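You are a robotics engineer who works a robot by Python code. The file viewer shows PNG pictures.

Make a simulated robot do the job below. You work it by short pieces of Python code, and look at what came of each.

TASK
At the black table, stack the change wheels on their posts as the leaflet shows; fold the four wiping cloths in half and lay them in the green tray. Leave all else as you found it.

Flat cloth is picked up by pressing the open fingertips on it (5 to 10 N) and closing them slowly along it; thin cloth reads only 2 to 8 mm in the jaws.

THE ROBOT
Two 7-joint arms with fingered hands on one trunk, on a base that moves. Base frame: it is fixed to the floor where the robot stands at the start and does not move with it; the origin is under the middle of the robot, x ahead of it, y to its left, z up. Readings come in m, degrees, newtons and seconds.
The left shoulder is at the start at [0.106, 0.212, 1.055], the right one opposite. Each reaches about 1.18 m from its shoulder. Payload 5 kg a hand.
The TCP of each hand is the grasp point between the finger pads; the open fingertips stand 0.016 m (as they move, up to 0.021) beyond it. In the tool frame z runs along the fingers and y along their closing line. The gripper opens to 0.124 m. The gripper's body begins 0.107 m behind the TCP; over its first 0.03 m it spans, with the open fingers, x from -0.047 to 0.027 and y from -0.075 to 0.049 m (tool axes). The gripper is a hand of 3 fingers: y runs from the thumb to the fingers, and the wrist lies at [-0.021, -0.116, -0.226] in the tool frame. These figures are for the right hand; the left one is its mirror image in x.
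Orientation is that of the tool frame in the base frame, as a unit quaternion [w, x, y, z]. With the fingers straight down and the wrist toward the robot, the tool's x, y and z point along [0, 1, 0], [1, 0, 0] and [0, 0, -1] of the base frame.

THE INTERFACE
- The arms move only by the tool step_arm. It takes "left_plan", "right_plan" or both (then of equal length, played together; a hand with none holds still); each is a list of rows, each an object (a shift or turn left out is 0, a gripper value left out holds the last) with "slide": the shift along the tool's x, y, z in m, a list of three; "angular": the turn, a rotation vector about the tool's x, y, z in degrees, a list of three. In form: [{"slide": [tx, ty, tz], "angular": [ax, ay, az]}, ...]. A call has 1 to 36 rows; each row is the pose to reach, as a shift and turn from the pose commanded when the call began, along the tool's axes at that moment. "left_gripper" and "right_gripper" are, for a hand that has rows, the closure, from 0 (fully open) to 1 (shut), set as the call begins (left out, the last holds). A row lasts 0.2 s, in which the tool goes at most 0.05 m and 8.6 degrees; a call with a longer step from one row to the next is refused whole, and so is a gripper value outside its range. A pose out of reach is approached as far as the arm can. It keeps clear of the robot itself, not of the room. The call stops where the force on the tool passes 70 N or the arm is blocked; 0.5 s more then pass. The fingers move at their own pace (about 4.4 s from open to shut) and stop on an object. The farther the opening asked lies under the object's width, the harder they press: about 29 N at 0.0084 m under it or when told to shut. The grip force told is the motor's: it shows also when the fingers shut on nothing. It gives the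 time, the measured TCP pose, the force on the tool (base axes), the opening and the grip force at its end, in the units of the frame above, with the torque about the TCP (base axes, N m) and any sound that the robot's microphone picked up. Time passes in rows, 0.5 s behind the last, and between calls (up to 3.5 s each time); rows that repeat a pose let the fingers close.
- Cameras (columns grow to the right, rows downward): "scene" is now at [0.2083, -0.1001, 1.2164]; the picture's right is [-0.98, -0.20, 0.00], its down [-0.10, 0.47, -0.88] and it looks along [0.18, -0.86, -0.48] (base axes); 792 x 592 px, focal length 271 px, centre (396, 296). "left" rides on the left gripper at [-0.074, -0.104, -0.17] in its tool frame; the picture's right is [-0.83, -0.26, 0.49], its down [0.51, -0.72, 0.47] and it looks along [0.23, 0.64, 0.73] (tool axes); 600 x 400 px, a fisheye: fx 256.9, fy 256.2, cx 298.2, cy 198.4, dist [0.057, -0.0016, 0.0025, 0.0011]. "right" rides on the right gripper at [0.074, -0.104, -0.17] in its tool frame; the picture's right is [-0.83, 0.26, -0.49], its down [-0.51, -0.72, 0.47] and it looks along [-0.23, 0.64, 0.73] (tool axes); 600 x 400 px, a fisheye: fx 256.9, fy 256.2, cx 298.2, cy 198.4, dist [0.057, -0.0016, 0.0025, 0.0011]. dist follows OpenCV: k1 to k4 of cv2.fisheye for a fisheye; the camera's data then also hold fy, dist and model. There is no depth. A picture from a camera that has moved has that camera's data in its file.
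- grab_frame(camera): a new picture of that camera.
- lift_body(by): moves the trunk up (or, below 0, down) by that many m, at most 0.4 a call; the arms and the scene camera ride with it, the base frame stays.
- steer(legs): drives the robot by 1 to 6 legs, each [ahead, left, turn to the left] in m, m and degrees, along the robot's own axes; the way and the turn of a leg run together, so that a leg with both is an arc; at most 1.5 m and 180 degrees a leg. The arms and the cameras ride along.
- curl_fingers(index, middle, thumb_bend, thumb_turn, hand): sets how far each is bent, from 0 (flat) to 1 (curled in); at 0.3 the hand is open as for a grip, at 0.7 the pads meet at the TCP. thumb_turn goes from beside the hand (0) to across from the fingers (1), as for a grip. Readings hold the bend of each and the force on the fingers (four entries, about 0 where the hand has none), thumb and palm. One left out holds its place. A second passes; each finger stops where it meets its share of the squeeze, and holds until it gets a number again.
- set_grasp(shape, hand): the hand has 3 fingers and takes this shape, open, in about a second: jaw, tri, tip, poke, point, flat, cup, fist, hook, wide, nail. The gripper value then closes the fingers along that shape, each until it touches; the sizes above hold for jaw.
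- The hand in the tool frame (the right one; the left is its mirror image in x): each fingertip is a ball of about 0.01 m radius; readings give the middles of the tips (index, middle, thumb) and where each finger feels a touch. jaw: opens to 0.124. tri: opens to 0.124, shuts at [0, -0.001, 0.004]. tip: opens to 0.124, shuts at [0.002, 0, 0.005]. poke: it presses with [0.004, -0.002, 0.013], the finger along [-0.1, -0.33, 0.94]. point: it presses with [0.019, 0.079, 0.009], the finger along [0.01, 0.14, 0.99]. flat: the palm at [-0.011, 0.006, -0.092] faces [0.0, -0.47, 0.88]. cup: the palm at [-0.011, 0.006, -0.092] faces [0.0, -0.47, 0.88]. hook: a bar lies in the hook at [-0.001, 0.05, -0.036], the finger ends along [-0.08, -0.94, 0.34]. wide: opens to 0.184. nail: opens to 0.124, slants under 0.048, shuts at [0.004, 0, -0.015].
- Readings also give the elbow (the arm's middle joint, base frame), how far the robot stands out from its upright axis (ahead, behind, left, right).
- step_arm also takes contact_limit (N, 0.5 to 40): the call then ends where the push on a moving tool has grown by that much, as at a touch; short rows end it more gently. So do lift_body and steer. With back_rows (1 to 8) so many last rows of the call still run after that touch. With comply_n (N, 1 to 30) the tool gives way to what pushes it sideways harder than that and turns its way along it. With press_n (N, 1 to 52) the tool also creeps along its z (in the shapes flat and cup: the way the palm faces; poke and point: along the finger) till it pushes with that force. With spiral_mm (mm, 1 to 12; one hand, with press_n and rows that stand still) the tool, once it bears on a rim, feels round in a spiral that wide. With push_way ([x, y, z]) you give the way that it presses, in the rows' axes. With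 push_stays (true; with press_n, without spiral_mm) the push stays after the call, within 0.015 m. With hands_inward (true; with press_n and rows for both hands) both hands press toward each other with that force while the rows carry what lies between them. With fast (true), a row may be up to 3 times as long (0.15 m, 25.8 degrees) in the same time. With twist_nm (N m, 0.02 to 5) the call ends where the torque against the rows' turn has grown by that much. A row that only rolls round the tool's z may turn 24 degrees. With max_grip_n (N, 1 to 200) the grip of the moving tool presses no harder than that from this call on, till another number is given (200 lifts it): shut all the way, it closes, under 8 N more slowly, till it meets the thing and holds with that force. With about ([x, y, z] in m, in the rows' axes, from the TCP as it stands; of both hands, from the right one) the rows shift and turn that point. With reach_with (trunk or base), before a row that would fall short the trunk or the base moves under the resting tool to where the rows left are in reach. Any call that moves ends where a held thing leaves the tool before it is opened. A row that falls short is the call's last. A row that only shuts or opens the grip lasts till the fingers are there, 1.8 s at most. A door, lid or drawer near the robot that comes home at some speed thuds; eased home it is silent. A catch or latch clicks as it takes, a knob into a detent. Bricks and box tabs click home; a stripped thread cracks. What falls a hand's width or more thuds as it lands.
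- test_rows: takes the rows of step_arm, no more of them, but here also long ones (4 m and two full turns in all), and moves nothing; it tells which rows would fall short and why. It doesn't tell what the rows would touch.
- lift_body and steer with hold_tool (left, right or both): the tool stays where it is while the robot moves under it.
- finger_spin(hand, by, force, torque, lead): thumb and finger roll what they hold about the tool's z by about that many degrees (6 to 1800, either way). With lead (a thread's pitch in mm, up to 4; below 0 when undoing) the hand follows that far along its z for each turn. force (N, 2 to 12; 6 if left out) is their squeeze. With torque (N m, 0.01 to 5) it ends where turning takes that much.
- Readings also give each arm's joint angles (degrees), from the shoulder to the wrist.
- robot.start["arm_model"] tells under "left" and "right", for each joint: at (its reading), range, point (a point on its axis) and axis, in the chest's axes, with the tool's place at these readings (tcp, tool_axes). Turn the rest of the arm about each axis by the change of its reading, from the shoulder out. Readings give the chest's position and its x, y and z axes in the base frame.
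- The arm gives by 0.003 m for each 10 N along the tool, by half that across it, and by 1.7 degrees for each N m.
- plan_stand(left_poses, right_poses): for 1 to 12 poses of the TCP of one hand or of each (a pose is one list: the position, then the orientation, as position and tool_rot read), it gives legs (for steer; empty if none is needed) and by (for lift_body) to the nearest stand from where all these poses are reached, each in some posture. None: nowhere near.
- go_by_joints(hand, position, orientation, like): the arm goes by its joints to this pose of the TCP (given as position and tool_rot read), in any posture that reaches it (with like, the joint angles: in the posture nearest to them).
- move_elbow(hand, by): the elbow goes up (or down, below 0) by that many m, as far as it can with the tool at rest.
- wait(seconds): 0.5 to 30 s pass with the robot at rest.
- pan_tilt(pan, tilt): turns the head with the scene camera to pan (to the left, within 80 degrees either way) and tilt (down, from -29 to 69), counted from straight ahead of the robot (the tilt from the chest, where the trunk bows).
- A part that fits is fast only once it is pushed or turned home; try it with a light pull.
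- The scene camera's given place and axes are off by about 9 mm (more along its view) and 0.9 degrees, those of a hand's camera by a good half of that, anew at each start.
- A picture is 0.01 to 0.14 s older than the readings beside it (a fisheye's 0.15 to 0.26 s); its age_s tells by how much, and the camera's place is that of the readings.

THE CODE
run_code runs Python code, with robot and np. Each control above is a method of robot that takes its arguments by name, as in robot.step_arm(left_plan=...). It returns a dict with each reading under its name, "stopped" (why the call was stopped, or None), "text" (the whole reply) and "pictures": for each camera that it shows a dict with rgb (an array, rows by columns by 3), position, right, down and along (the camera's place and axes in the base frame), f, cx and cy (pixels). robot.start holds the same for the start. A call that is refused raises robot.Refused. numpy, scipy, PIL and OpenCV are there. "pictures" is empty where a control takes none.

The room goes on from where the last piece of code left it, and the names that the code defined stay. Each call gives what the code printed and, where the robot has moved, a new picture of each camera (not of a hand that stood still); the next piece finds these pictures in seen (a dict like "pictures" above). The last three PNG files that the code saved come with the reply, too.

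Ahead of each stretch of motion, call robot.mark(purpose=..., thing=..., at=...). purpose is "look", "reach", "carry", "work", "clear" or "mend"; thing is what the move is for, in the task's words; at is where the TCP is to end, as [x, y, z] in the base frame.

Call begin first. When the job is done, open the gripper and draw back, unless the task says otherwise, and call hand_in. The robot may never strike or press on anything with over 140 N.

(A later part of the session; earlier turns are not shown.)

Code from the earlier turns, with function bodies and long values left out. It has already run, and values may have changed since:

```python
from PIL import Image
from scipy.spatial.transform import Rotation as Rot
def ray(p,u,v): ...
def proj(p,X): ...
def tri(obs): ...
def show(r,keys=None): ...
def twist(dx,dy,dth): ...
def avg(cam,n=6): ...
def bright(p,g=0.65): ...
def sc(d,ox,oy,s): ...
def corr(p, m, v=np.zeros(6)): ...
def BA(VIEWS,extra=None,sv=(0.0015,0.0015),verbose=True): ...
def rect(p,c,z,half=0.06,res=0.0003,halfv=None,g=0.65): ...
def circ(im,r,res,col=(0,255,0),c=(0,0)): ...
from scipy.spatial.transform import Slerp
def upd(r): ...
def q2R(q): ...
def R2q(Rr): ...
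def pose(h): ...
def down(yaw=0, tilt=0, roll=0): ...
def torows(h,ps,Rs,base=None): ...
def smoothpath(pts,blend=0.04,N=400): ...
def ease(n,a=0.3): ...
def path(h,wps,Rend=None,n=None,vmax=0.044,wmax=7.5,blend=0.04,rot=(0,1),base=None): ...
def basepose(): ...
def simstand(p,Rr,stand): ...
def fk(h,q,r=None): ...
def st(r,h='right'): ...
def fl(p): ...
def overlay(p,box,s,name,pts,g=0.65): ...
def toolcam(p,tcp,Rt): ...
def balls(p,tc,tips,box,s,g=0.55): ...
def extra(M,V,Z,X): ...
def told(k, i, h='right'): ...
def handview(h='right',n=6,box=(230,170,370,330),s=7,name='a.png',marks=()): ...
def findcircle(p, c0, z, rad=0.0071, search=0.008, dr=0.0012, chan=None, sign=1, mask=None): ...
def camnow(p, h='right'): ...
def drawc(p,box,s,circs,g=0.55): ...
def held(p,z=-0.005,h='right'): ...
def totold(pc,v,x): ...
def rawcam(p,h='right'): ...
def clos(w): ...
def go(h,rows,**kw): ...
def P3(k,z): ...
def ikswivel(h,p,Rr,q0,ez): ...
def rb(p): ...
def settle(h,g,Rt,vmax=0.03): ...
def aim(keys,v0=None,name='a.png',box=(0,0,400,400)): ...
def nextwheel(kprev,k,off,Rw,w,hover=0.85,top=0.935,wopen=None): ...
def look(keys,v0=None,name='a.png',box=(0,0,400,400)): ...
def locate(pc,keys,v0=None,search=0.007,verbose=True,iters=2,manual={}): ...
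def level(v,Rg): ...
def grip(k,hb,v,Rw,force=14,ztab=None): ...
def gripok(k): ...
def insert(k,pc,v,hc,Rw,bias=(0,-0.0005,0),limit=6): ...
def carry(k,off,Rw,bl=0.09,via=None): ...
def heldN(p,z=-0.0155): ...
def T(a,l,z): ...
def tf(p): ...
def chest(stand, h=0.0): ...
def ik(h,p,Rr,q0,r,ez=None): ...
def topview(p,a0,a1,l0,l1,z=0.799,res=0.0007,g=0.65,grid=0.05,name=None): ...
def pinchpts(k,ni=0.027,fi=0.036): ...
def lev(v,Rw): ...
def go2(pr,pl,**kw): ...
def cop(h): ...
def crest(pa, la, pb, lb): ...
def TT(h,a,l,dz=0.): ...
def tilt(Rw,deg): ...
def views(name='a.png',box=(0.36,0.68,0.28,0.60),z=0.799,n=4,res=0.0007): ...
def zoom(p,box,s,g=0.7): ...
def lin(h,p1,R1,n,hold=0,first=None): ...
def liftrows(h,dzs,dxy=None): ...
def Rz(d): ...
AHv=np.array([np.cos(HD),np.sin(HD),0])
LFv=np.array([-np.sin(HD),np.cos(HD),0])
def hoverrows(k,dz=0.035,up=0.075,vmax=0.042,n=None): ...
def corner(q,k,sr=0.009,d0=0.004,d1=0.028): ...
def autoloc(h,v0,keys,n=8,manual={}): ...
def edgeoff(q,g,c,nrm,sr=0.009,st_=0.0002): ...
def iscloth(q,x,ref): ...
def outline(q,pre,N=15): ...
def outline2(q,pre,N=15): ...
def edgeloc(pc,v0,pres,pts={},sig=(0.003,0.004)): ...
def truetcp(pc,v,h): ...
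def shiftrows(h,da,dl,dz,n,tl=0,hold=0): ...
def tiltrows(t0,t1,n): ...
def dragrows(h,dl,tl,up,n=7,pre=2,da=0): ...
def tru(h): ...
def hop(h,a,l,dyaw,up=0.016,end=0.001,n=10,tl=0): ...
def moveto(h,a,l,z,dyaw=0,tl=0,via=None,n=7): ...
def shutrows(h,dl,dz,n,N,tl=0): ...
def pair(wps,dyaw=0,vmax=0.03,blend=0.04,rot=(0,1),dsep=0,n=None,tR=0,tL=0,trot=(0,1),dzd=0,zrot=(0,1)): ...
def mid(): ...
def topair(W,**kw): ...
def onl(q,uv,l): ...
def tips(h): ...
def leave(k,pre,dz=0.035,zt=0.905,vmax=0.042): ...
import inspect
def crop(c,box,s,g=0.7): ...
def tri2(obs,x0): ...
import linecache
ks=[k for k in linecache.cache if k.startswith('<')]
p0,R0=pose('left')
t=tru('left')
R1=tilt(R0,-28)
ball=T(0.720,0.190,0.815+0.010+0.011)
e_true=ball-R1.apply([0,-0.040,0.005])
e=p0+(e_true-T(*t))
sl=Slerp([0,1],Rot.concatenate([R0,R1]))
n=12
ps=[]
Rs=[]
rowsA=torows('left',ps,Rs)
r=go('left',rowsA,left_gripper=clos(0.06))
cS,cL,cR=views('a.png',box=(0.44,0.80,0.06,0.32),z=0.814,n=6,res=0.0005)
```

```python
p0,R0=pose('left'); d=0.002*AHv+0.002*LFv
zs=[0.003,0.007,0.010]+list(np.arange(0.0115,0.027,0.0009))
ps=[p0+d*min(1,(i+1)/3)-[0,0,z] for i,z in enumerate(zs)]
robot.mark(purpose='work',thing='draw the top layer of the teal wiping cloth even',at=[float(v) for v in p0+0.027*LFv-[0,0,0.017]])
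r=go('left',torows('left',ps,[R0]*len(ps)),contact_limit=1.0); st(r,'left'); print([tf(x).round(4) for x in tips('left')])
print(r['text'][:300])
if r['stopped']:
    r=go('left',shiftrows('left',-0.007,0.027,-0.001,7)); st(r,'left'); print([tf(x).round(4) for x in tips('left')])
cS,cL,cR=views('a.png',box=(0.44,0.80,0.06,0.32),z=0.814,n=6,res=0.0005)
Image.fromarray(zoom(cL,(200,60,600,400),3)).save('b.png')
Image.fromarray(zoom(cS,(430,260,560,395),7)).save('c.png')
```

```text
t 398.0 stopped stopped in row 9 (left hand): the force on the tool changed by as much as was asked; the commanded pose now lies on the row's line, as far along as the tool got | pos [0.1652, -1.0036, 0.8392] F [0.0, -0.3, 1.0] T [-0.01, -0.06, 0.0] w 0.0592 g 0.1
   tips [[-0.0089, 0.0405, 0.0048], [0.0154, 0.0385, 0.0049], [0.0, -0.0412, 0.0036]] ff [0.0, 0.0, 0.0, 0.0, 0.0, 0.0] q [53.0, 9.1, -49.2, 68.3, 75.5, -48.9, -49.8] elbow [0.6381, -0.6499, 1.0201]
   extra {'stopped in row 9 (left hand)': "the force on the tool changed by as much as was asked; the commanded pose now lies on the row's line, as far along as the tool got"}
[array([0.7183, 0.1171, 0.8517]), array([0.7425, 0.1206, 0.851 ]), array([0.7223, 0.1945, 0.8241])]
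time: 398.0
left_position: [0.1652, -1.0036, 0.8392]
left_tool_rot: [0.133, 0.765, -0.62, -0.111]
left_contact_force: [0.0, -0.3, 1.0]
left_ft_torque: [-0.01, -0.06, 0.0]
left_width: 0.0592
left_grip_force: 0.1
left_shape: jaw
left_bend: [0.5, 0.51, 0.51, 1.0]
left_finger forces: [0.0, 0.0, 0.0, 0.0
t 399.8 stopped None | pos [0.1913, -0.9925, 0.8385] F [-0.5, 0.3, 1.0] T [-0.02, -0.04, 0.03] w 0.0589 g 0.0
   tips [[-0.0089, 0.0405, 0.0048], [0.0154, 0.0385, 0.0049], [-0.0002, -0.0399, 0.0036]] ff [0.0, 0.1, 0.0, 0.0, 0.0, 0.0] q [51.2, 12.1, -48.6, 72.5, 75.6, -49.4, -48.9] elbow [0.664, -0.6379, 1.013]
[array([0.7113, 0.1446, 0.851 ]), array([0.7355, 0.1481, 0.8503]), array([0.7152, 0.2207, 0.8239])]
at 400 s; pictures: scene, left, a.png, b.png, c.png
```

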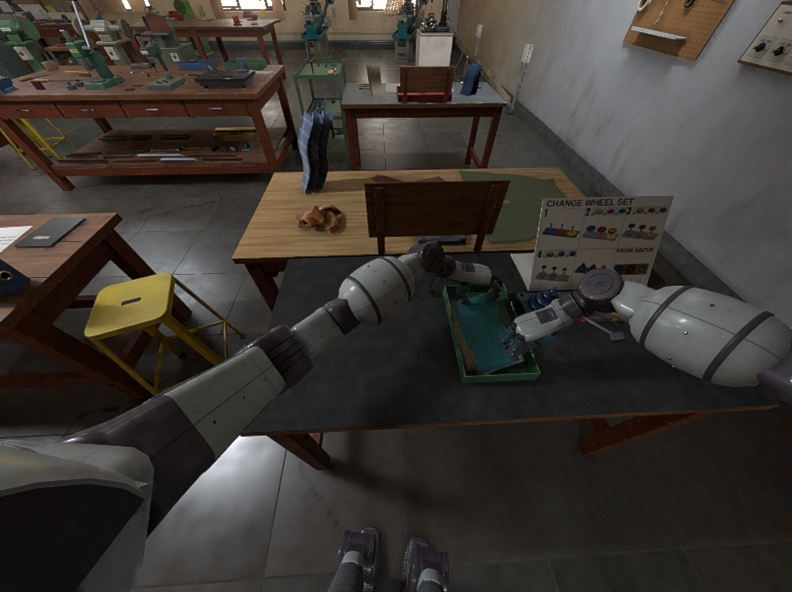

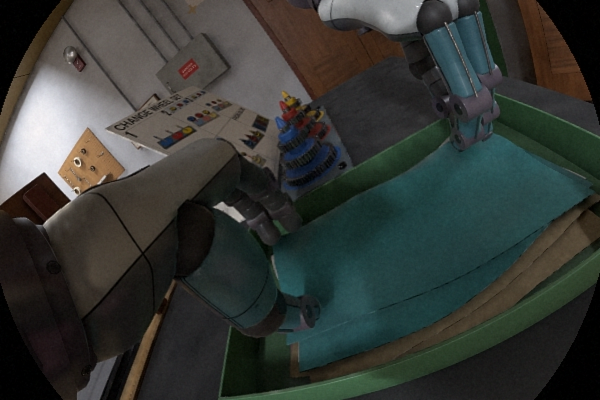

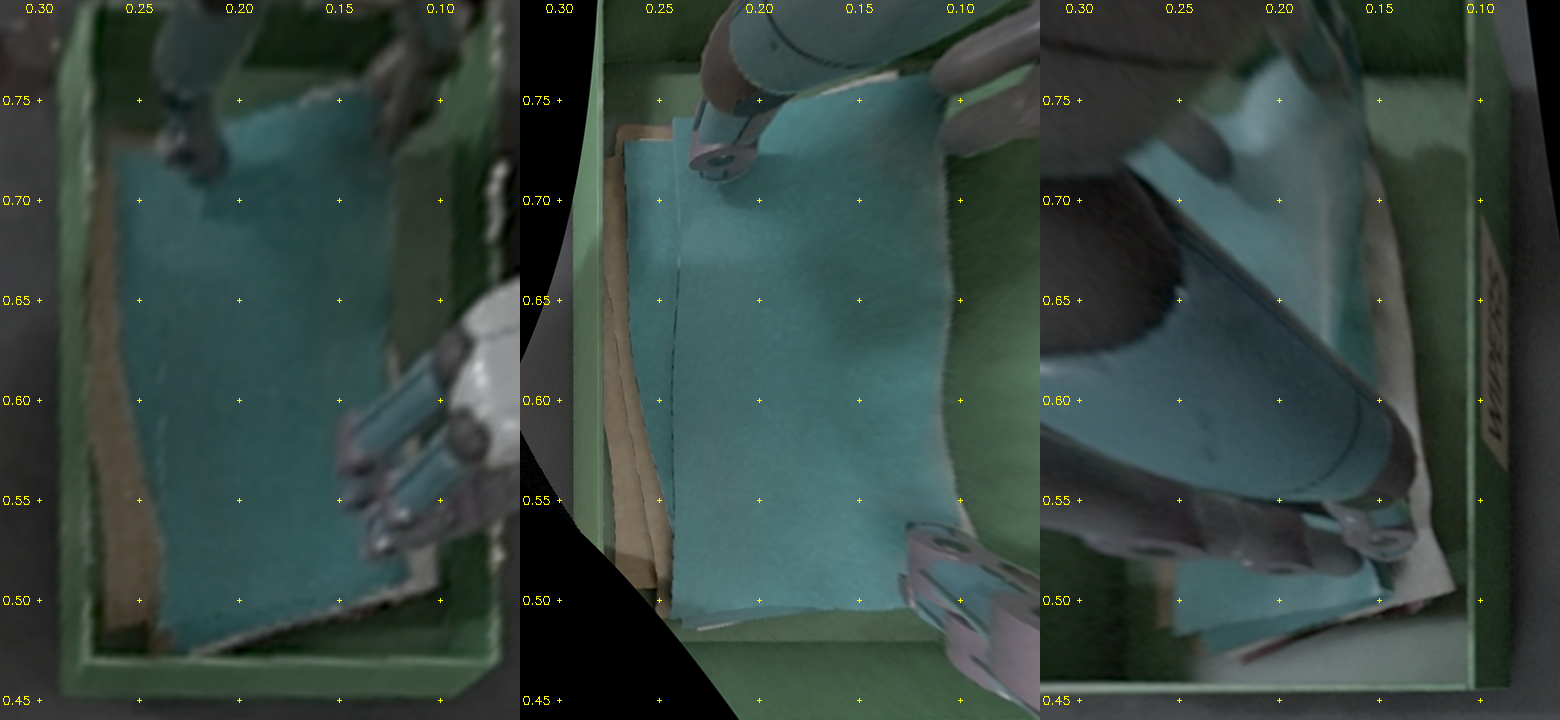

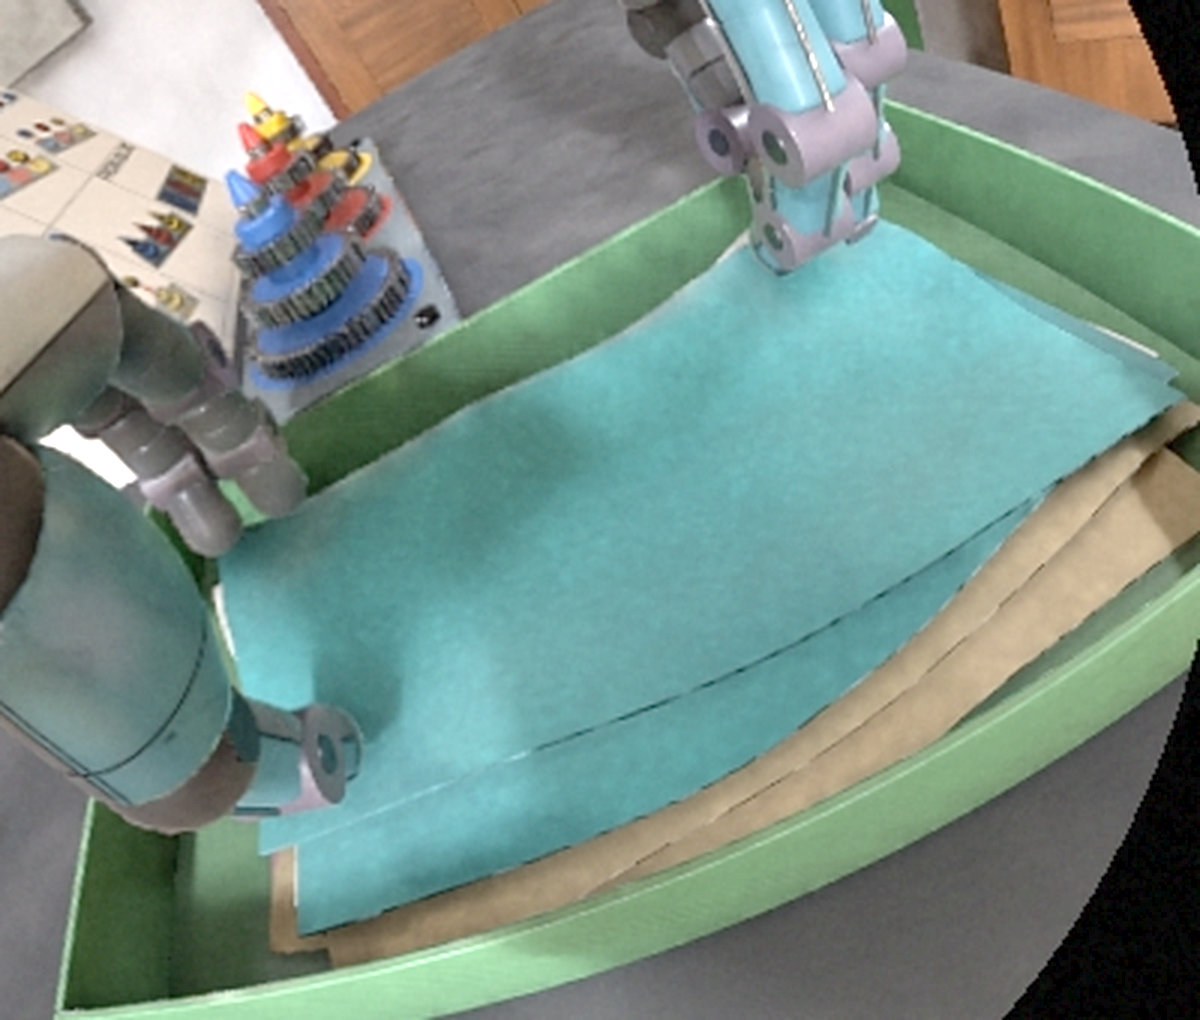

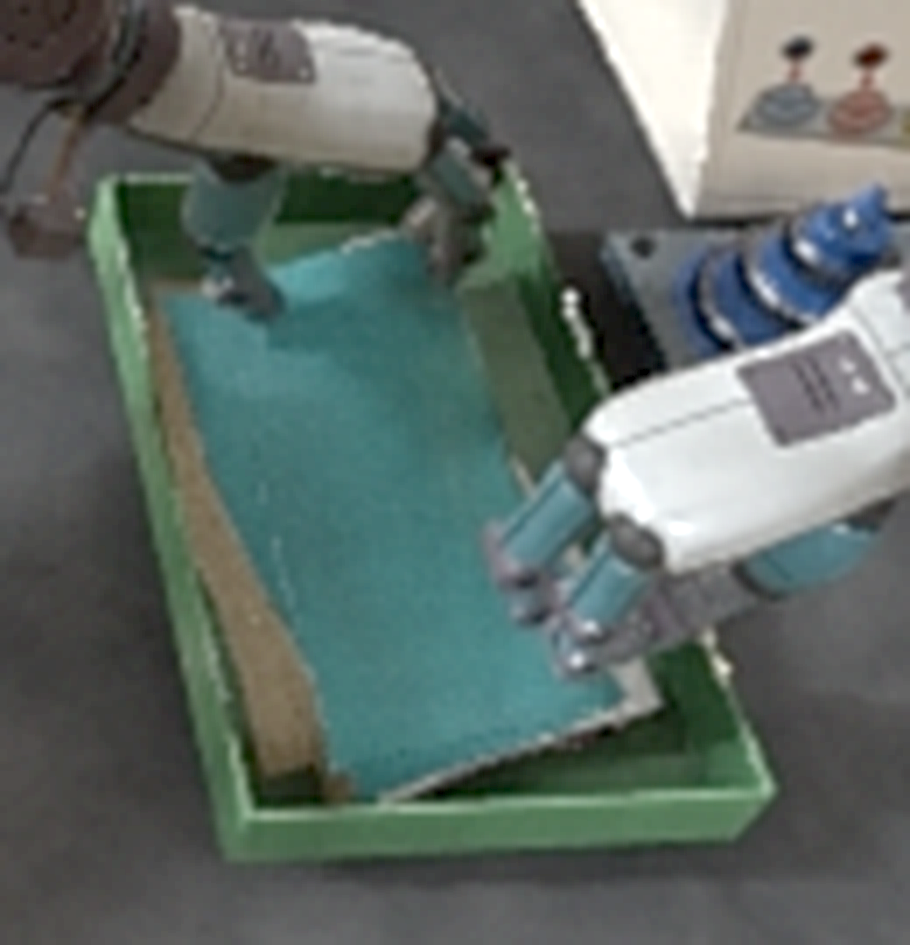

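```python
cS,cL,cR=views('a.png',box=(0.44,0.80,0.06,0.32),z=0.810,n=12,res=0.0005)
Image.fromarray(zoom(cR,(220,150,520,400),5)).save('b.png')
Image.fromarray(zoom(cL,(230,190,430,400),6)).save('c.png')
```

```text
at 400 s; pictures: a.png, b.png, c.png
```

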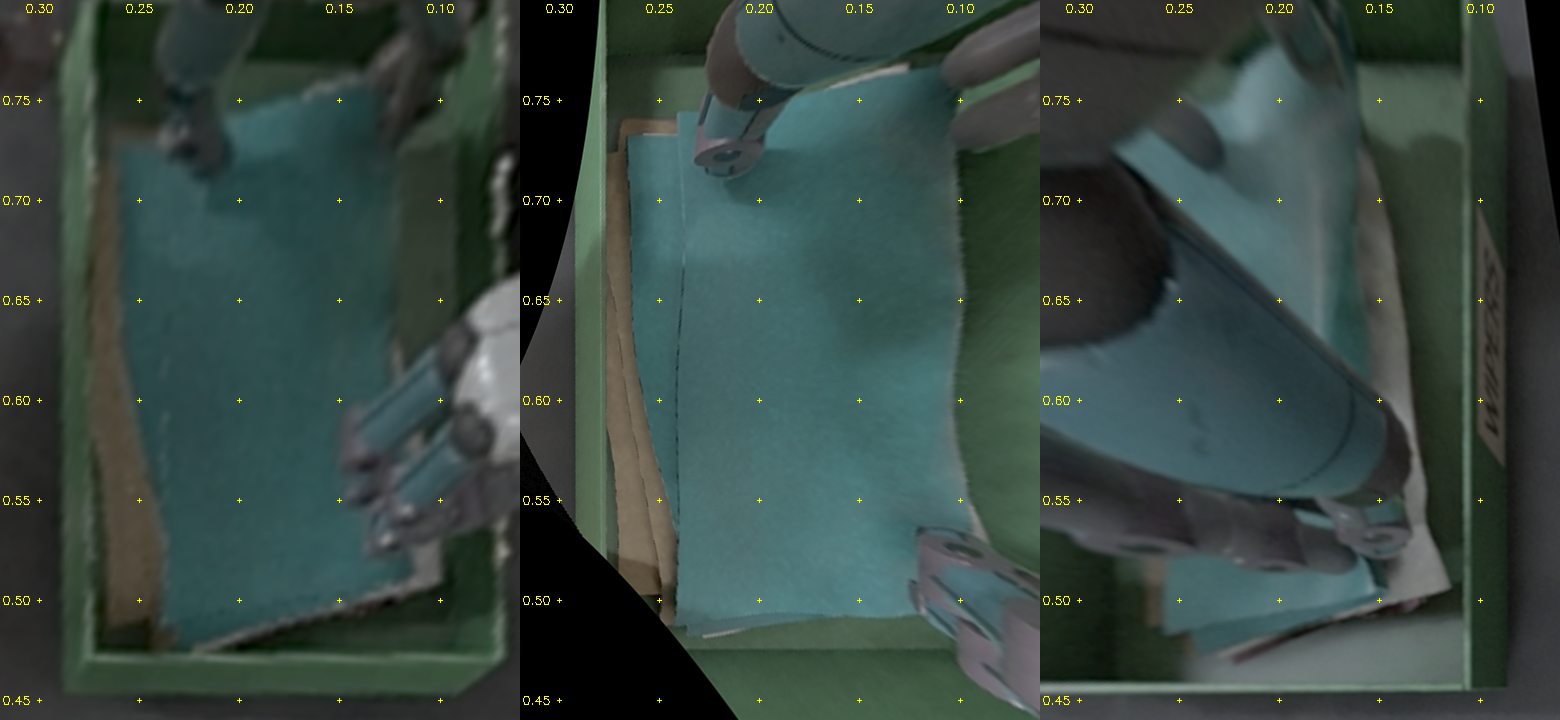

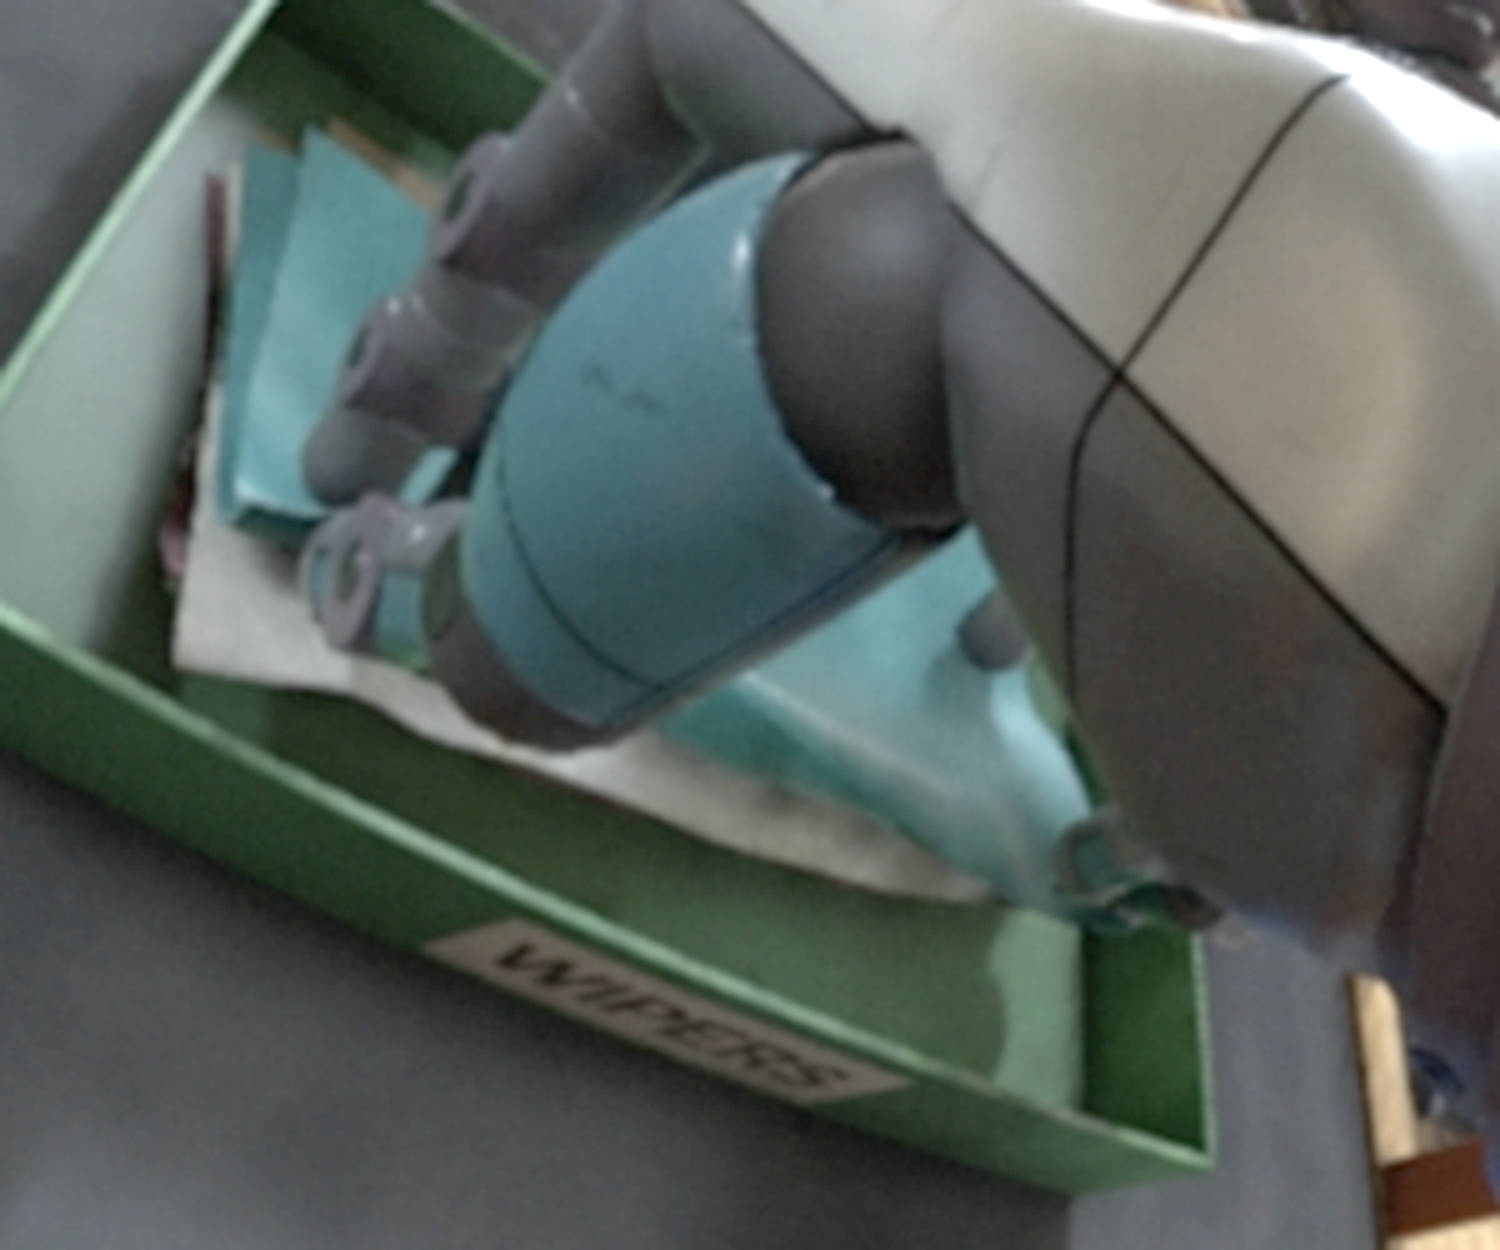

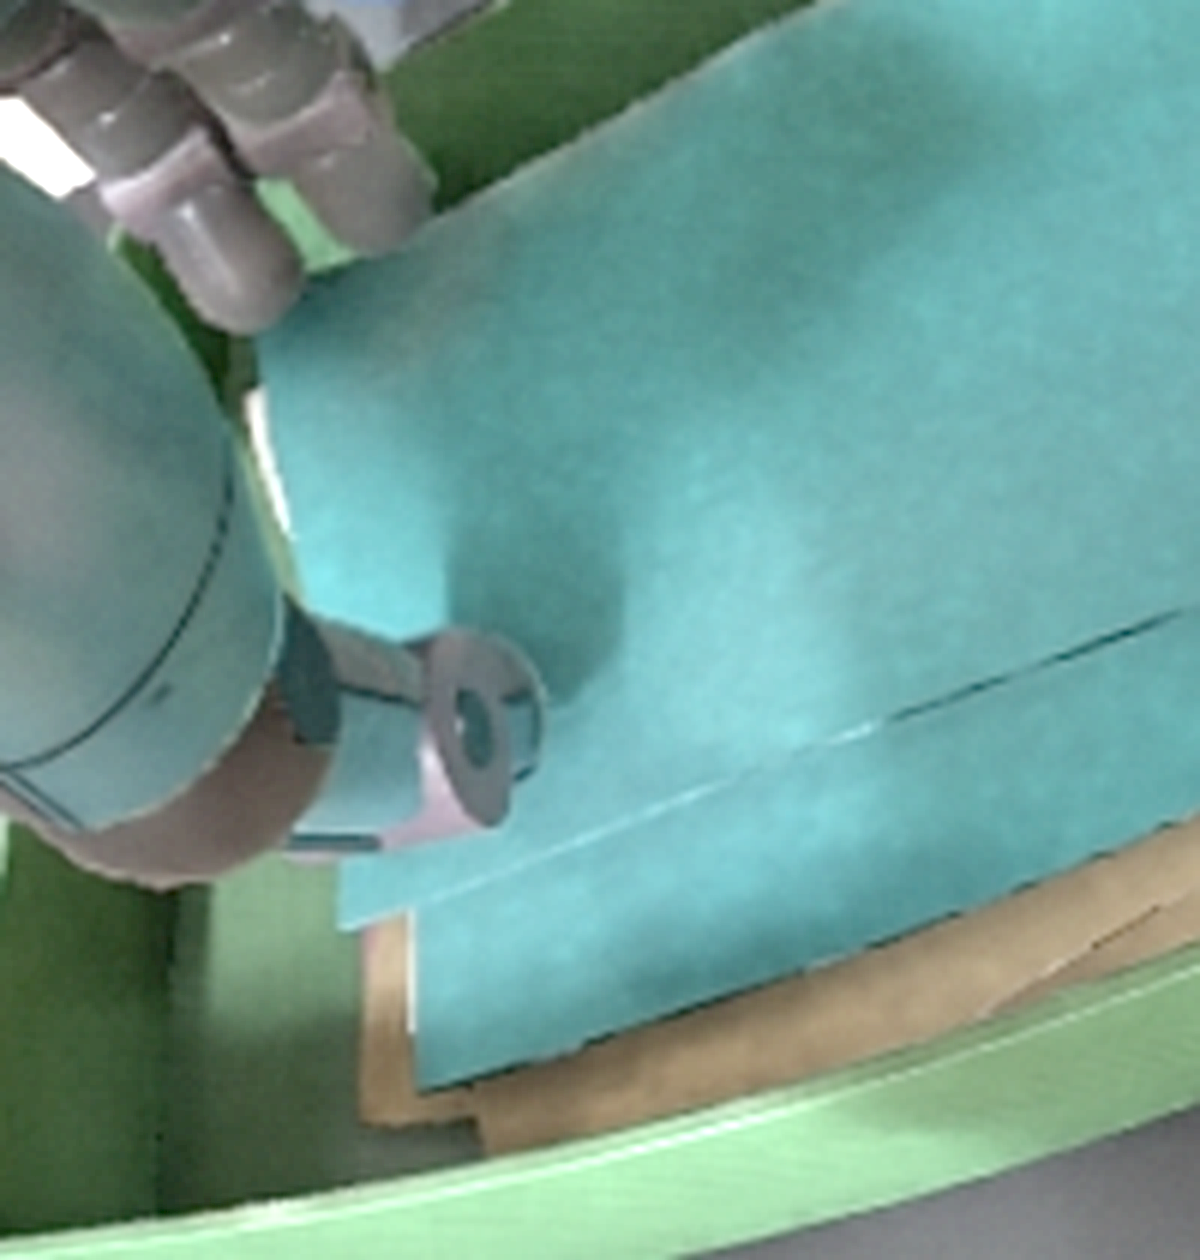

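```python
def ss(u): u=np.clip(u,0,1); return u*u*(3-2*u)
N=20
# left: keep track of the finger tips
p0,R0=pose('left'); t=tru('left'); ft=np.array([0.003,0.0395,0.005]); F0=T(*t)+R0.apply(ft); f0=tf(F0); print('fingers',f0.round(4))
PL=[];RL=[]
for i in range(1,N+1):
    k1=ss(i/5); k2=ss((i-3)/6); k3=ss((i-10)/10)
    Ri=tilt(R0,12*k1+11*k2-4*k3)
    l=f0[1]+0.017*k1-0.007*k2+0.03*ss((i-13)/7); z=f0[2]+0.002*k1-(f0[2]+0.002-0.8295)*k2+0.11*k3; a=f0[0]+0.003*k1-0.02*ss((i-13)/7)
    PL.append(p0+(T(a,l,z)-Ri.apply(ft)-T(*t))); RL.append(Ri)
    if i<12: print(i,round(l,3),round(z,4),'thumb',tf(T(a,l,z)+Ri.apply([-0.003,-0.08,-0.001])).round(3))
p0,R0=pose('right'); PR=[];RR=[]
for i in range(1,N+1):
    k1=ss(i/4); k2=ss((i-4)/16); k3=ss((i-8)/12)
    PR.append(p0+(-0.004*k1-0.01*k3)*LFv-0.04*k3*AHv+[0,0,0.005*k1+0.09*k2]); RR.append(tilt(R0,5*k1))
pr,pl=torows('right',PR,RR),torows('left',PL,RL)
print(robot.test_rows(right_plan=pr,left_plan=pl)['text'])
```

```text
fingers [0.7228 0.1461 0.8501]
1 0.148 0.8503 thumb [0.716 0.224 0.826]
2 0.152 0.8508 thumb [0.717 0.229 0.83 ]
3 0.157 0.8513 thumb [0.717 0.235 0.835]
4 0.161 0.8502 thumb [0.718 0.24  0.84 ]
5 0.161 0.8462 thumb [0.718 0.241 0.84 ]
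6 0.16 0.8408 thumb [0.718 0.239 0.838]
7 0.158 0.8353 thumb [0.718 0.238 0.837]
8 0.157 0.8312 thumb [0.719 0.236 0.835]
9 0.156 0.8295 thumb [0.719 0.236 0.835]
10 0.156 0.8295 thumb [0.719 0.236 0.835]
11 0.156 0.8326 thumb [0.719 0.236 0.838]
every row is in reach
left fingertips at the last pose, as now bent (base frame): [[0.188, -0.969, 0.936], [0.194, -0.993, 0.936], [0.268, -0.962, 0.935]]
right fingertips at the last pose, as now bent (base frame): [[0.086, -0.765, 0.933], [0.089, -0.788, 0.934], [0.07, -0.776, 0.934]]
at 400 s; pictures: scene
```

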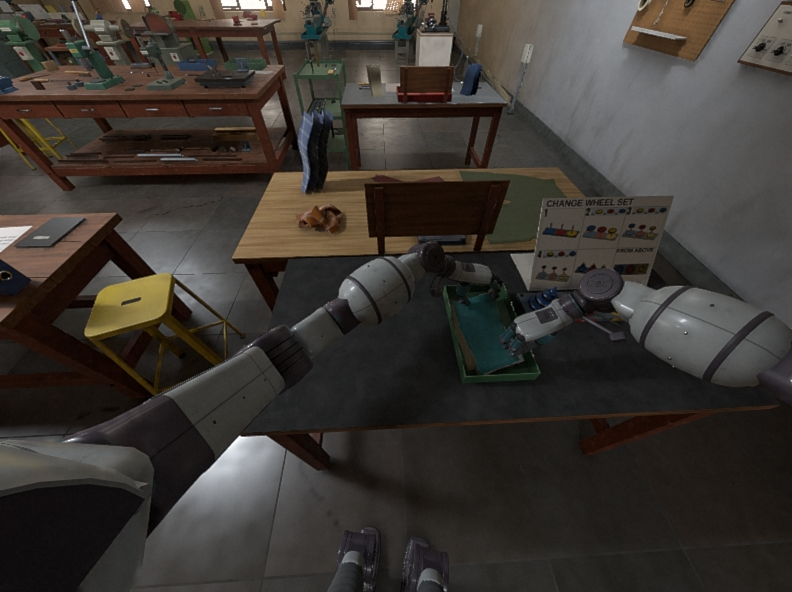

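```python
p0,R0=pose('left'); PL=[];RL=[]
for i in range(1,N+1):
    k0=ss(i/3); k1=ss((i-1.5)/3.5); k2=ss((i-3)/6); k3=ss((i-10)/10)
    Ri=tilt(R0,10*k0+13*k2-4*k3)
    l=f0[1]-0.003*k0+0.020*k1-0.007*k2+0.03*ss((i-13)/7); z=f0[2]+0.002*k0-(f0[2]+0.002-0.8295)*k2+0.11*k3; a=f0[0]+0.003*k1-0.02*ss((i-13)/7)
    PL.append(p0+(T(a,l,z)-Ri.apply(ft)-T(*t))); RL.append(Ri)
pl=torows('left',PL,RL)
robot.mark(purpose='work',thing='pat the teal wiping cloth flat and let go',at=[float(v) for v in PR[-1]])
r=go2(pr,pl,right_gripper=clos(0.062))
print(tru('right'),tru('left'))
cS,cL,cR=views('a.png',box=(0.44,0.80,0.06,0.32),z=0.812,n=10,res=0.0005)
Image.fromarray(zoom(cR,(160,150,520,400),4)).save('b.png')
Image.fromarray(zoom(cL,(200,80,560,400),4)).save('c.png')
```

```text
t 404.4 stopped None | pos [0.0828, -0.7734, 0.9375] F [-0.3, 0.6, 0.2] T [-0.13, -0.02, -0.08] w 0.0624 g 0.0
   tips [[0.0076, 0.0391, 0.0047], [-0.0149, 0.0416, 0.0055], [0.0007, -0.0421, 0.0025]] ff [0.1, 0.0, 0.0, 0.0, 0.0, 0.1] q [70.8, 67.7, -77.3, 105.7, 114.5, -66.6, -79.1] elbow [-0.253, -0.4499, 1.259]
t 404.4 stopped None | pos [0.2294, -0.9698, 0.941] F [-0.3, 0.8, 0.2] T [-0.14, -0.06, 0.08] w 0.0591 g 0.1
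   tips [[-0.0089, 0.0405, 0.0048], [0.0154, 0.0385, 0.0049], [-0.0001, -0.0408, 0.0036]] ff [0.1, 0.0, 0.1, 0.0, 0.0, 0.0] q [61.8, 15.9, -54.5, 84.6, 64.5, -69.0, -24.4] elbow [0.6899, -0.693, 1.0781]
[0.48044015 0.12743967 0.94621136] [0.70100634 0.22536929 0.94323354]
at 404 s; pictures: scene, right, left, a.png, b.png, c.png
```

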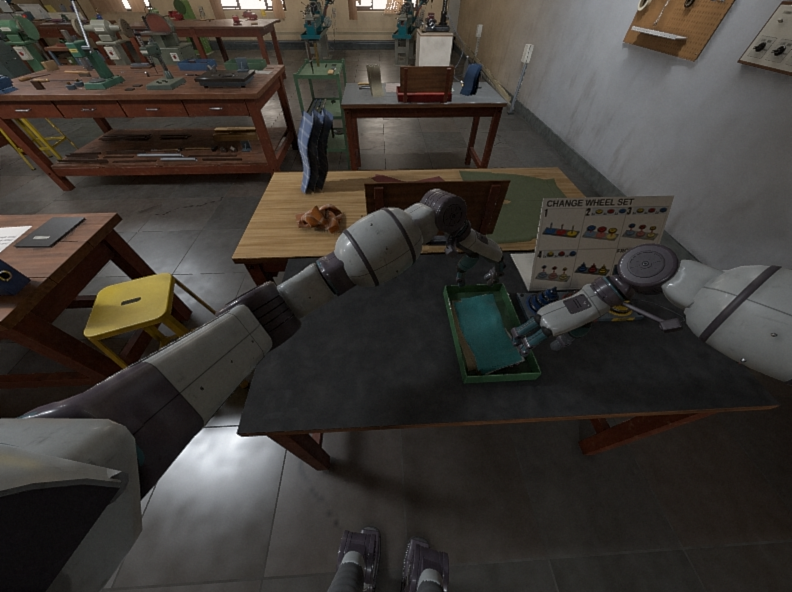

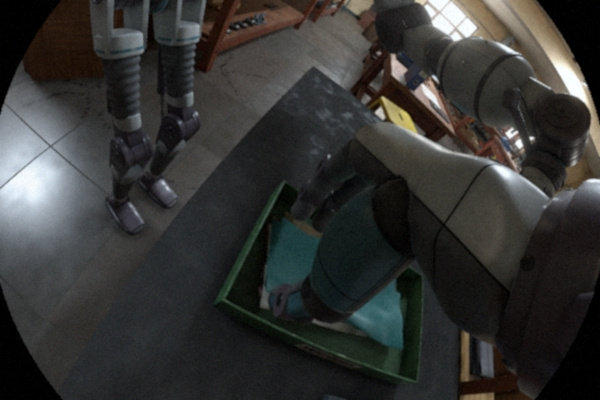

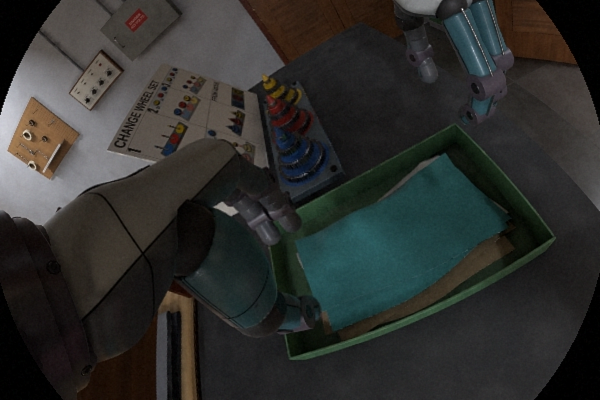

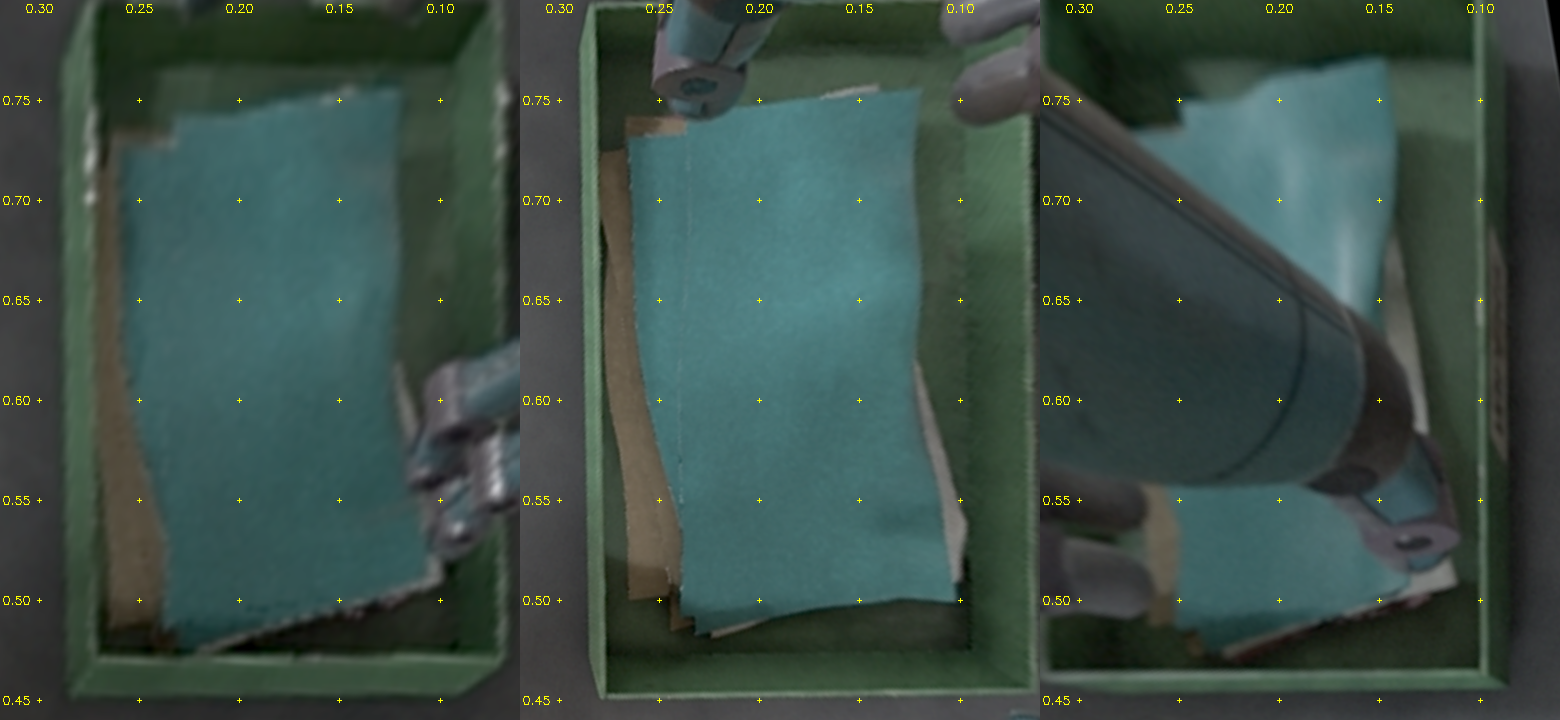

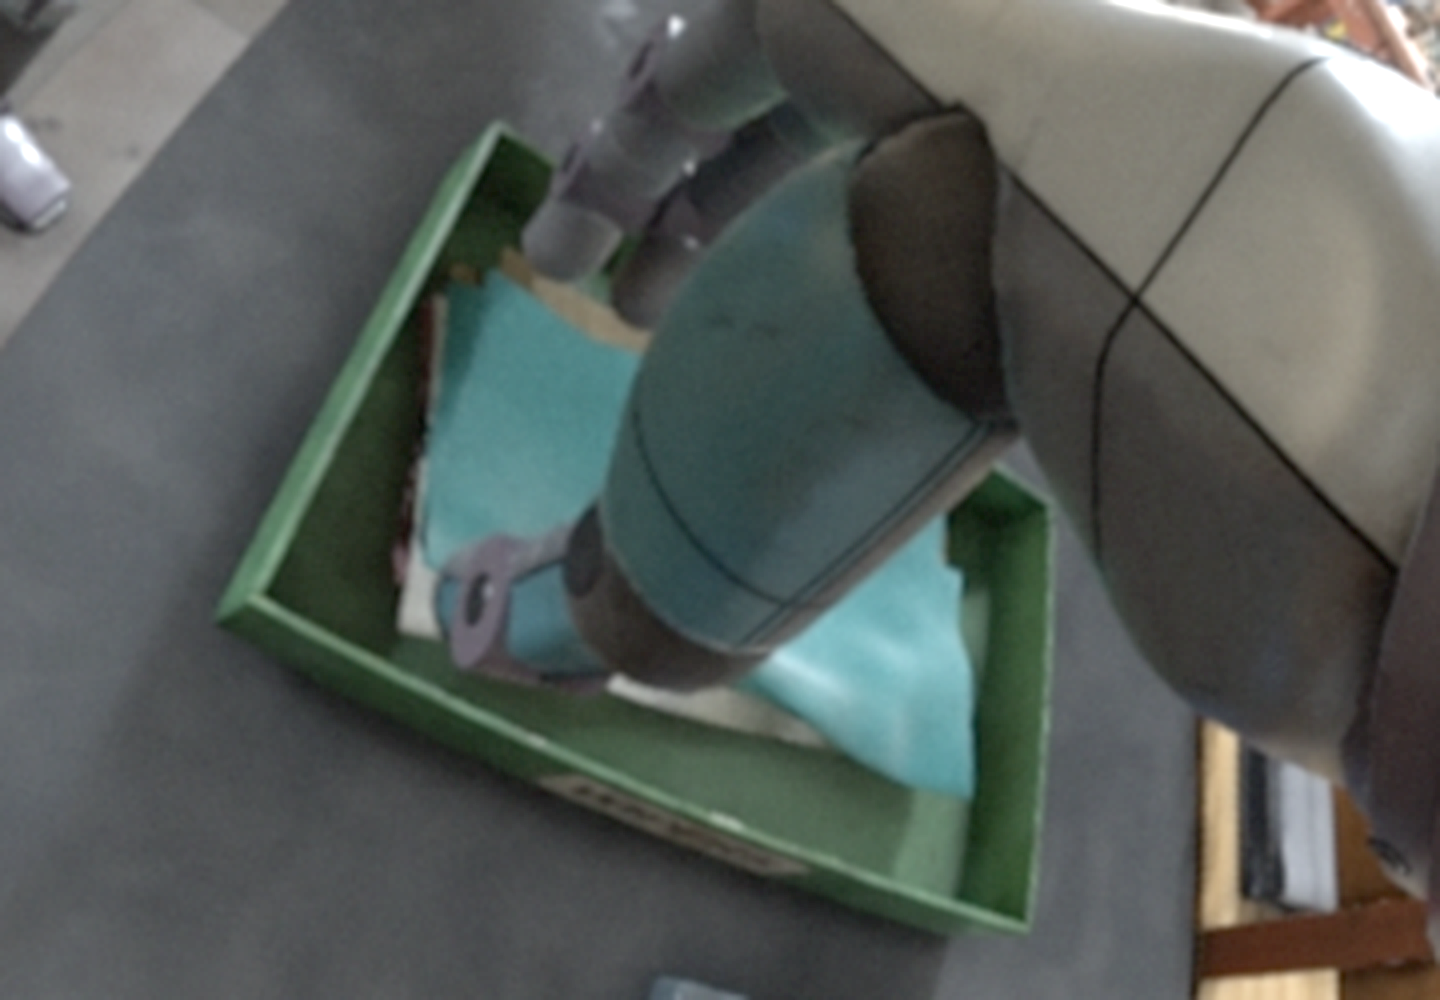

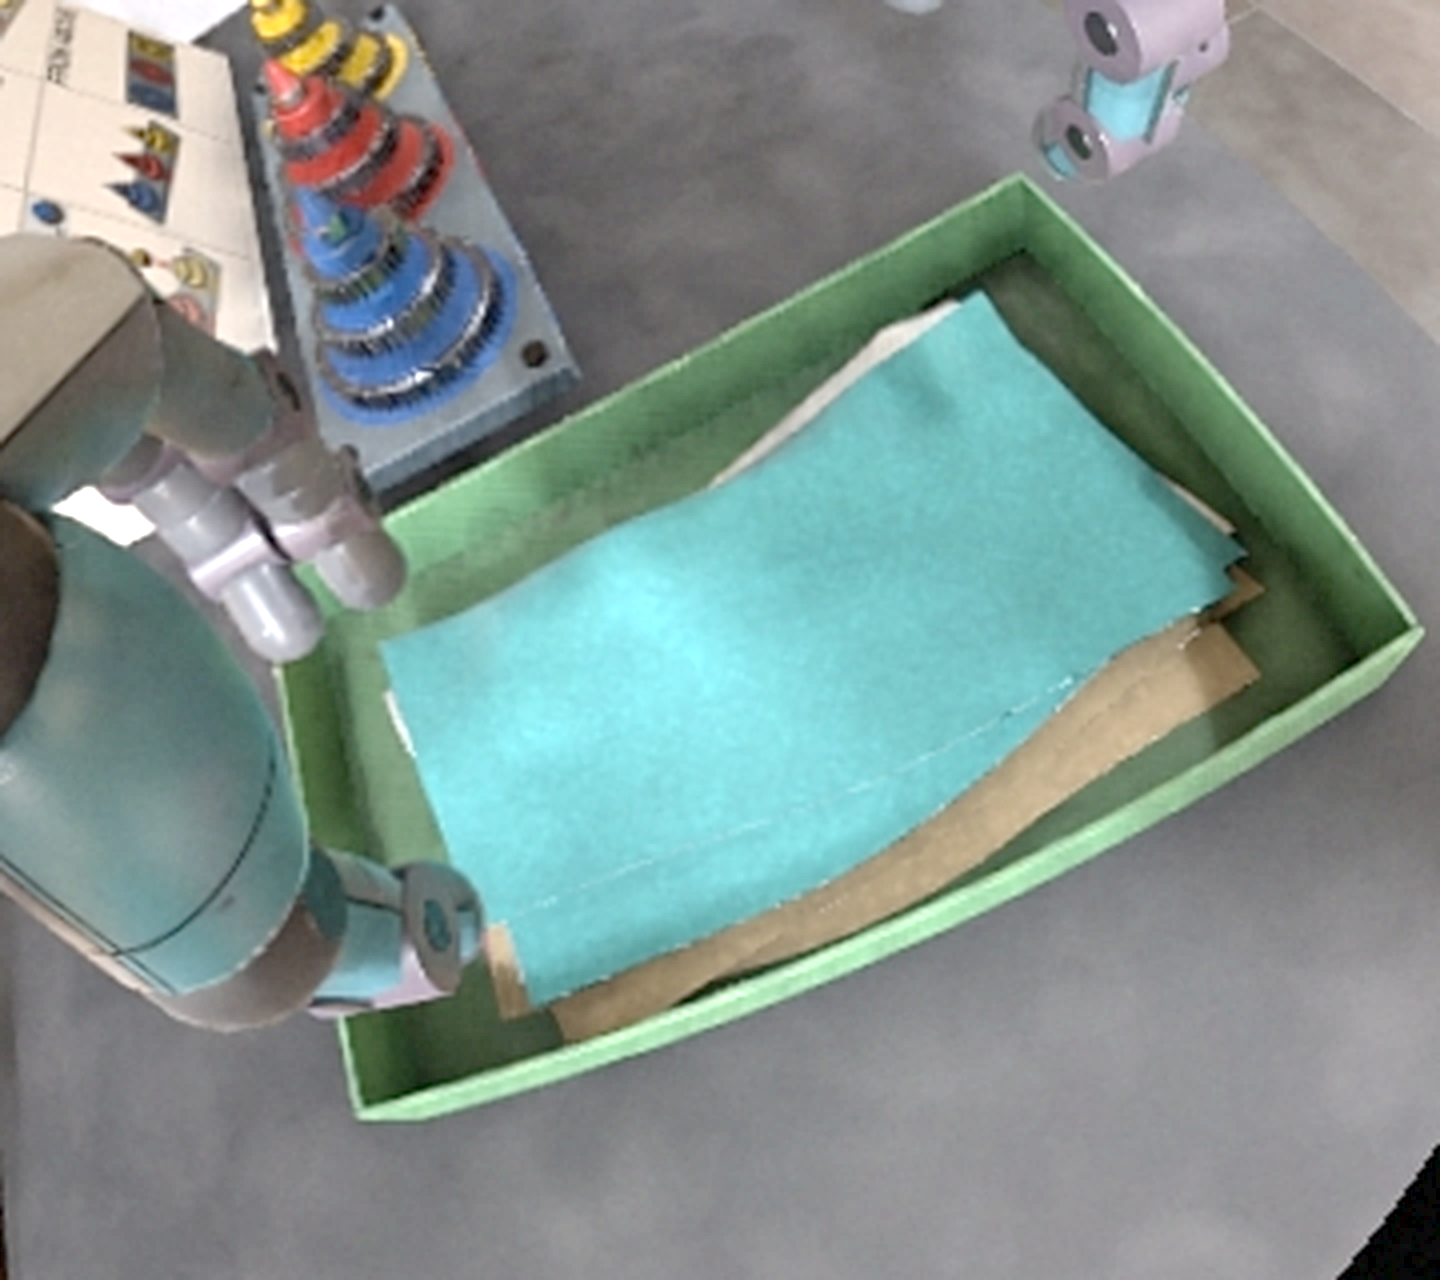

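```python
def back(h,a,l,z,dyaw,n):
    p0,R0=pose(h); t=tru(h); e=p0+(a-t[0])*AHv+(l-t[1])*LFv+[0,0,z-t[2]]
    s=ease(n); return torows(h,[p0+(e-p0)*k+[0,0,0.012*np.sin(np.pi*k)] for k in s],[Rz(dyaw*k)*R0 for k in s]),e
pr,eR=back('right',0.35,0.06,1.0,-25,13); pl,eL=back('left',0.47,0.55,1.0,25,13)
print(robot.test_rows(right_plan=pr,left_plan=pl)['text'])
for h,e_,dy in(('right',eR,-25),('left',eL,25)):
    R=Rz(dy)*pose(h)[1]; print(h,'wrist',tf(e_+R.apply([-0.021 if h=='right' else 0.021,-0.116,-0.226])).round(3))
print(max(np.linalg.norm(np.diff([r_['slide'] for r_ in pl],axis=0),axis=1)))
```

```text
every row is in reach
left fingertips at the last pose, as now bent (base frame): [[0.478, -0.71, 0.994], [0.494, -0.729, 0.994], [0.548, -0.669, 0.993]]
right fingertips at the last pose, as now bent (base frame): [[0.037, -0.656, 0.987], [0.033, -0.679, 0.987], [-0.045, -0.645, 0.986]]
right wrist [ 0.324 -0.082  1.212]
left wrist [0.428 0.668 1.221]
0.03864447827133342
at 404 s; pictures: scene
```

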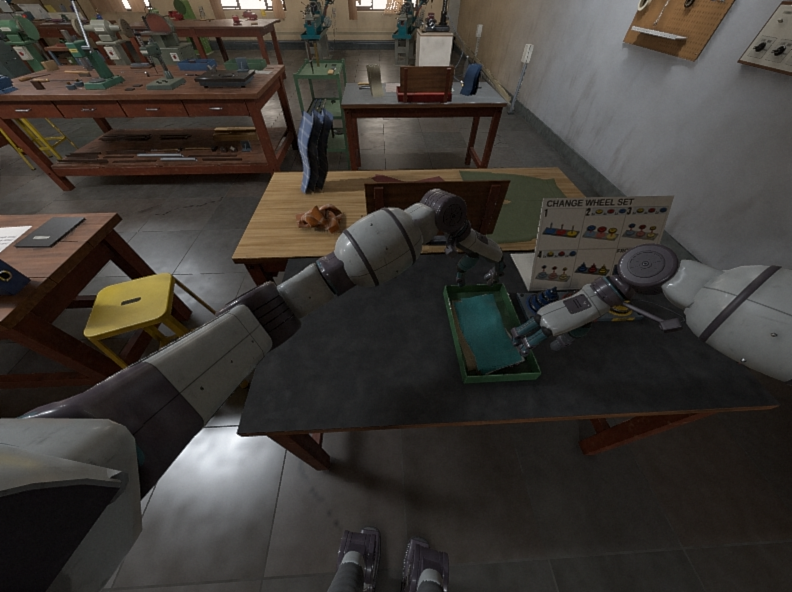

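```python
robot.mark(purpose='clear',thing='green tray with the four wiping cloths',at=[float(v) for v in eR])
r=go2(pr,pl,right_gripper=0.0,left_gripper=0.0)
print(tru('right'),tru('left'))
cS,cL,cR=views('a.png',box=(0.42,0.82,0.04,0.33),z=0.812,n=12,res=0.0006)
Image.fromarray(zoom(cS,(425,185,685,395),6)).save('b.png')
Image.fromarray(np.hstack([zoom(cL,(0,0,600,400),2),zoom(cR,(0,0,600,400),2)])).save('c.png')
```

```text
t 407.5 stopped None | pos [-0.0036, -0.655, 0.991] F [-0.3, 0.9, 0.2] T [-0.15, -0.02, -0.08] w 0.1171 g 0.2
   tips [[0.0095, 0.0704, 0.0042], [-0.0154, 0.0709, 0.0051], [-0.0007, -0.0716, 0.0024]] ff [0.0, 0.0, 0.0, 0.0, 0.0, 0.0] q [65.1, 93.8, -75.9, 122.9, 119.0, -49.6, -69.3] elbow [-0.292, -0.267, 1.3663]
t 407.5 stopped None | pos [0.5158, -0.6931, 0.9985] F [-0.1, 0.7, 0.3] T [-0.13, -0.04, 0.07] w 0.1204 g 0.1
   tips [[-0.0091, 0.0655, 0.0048], [0.0152, 0.0724, 0.0044], [0.0002, -0.0727, 0.0021]] ff [0.0, 0.0, 0.1, 0.0, 0.0, 0.0] q [30.8, 62.6, -37.1, 143.9, 53.1, -64.9, 15.8] elbow [1.017, -0.4449, 1.145]
[0.35097695 0.06106316 1.00035623] [0.47085857 0.55112896 1.00068821]
at 411 s; pictures: scene, right, left, a.png, b.png
```

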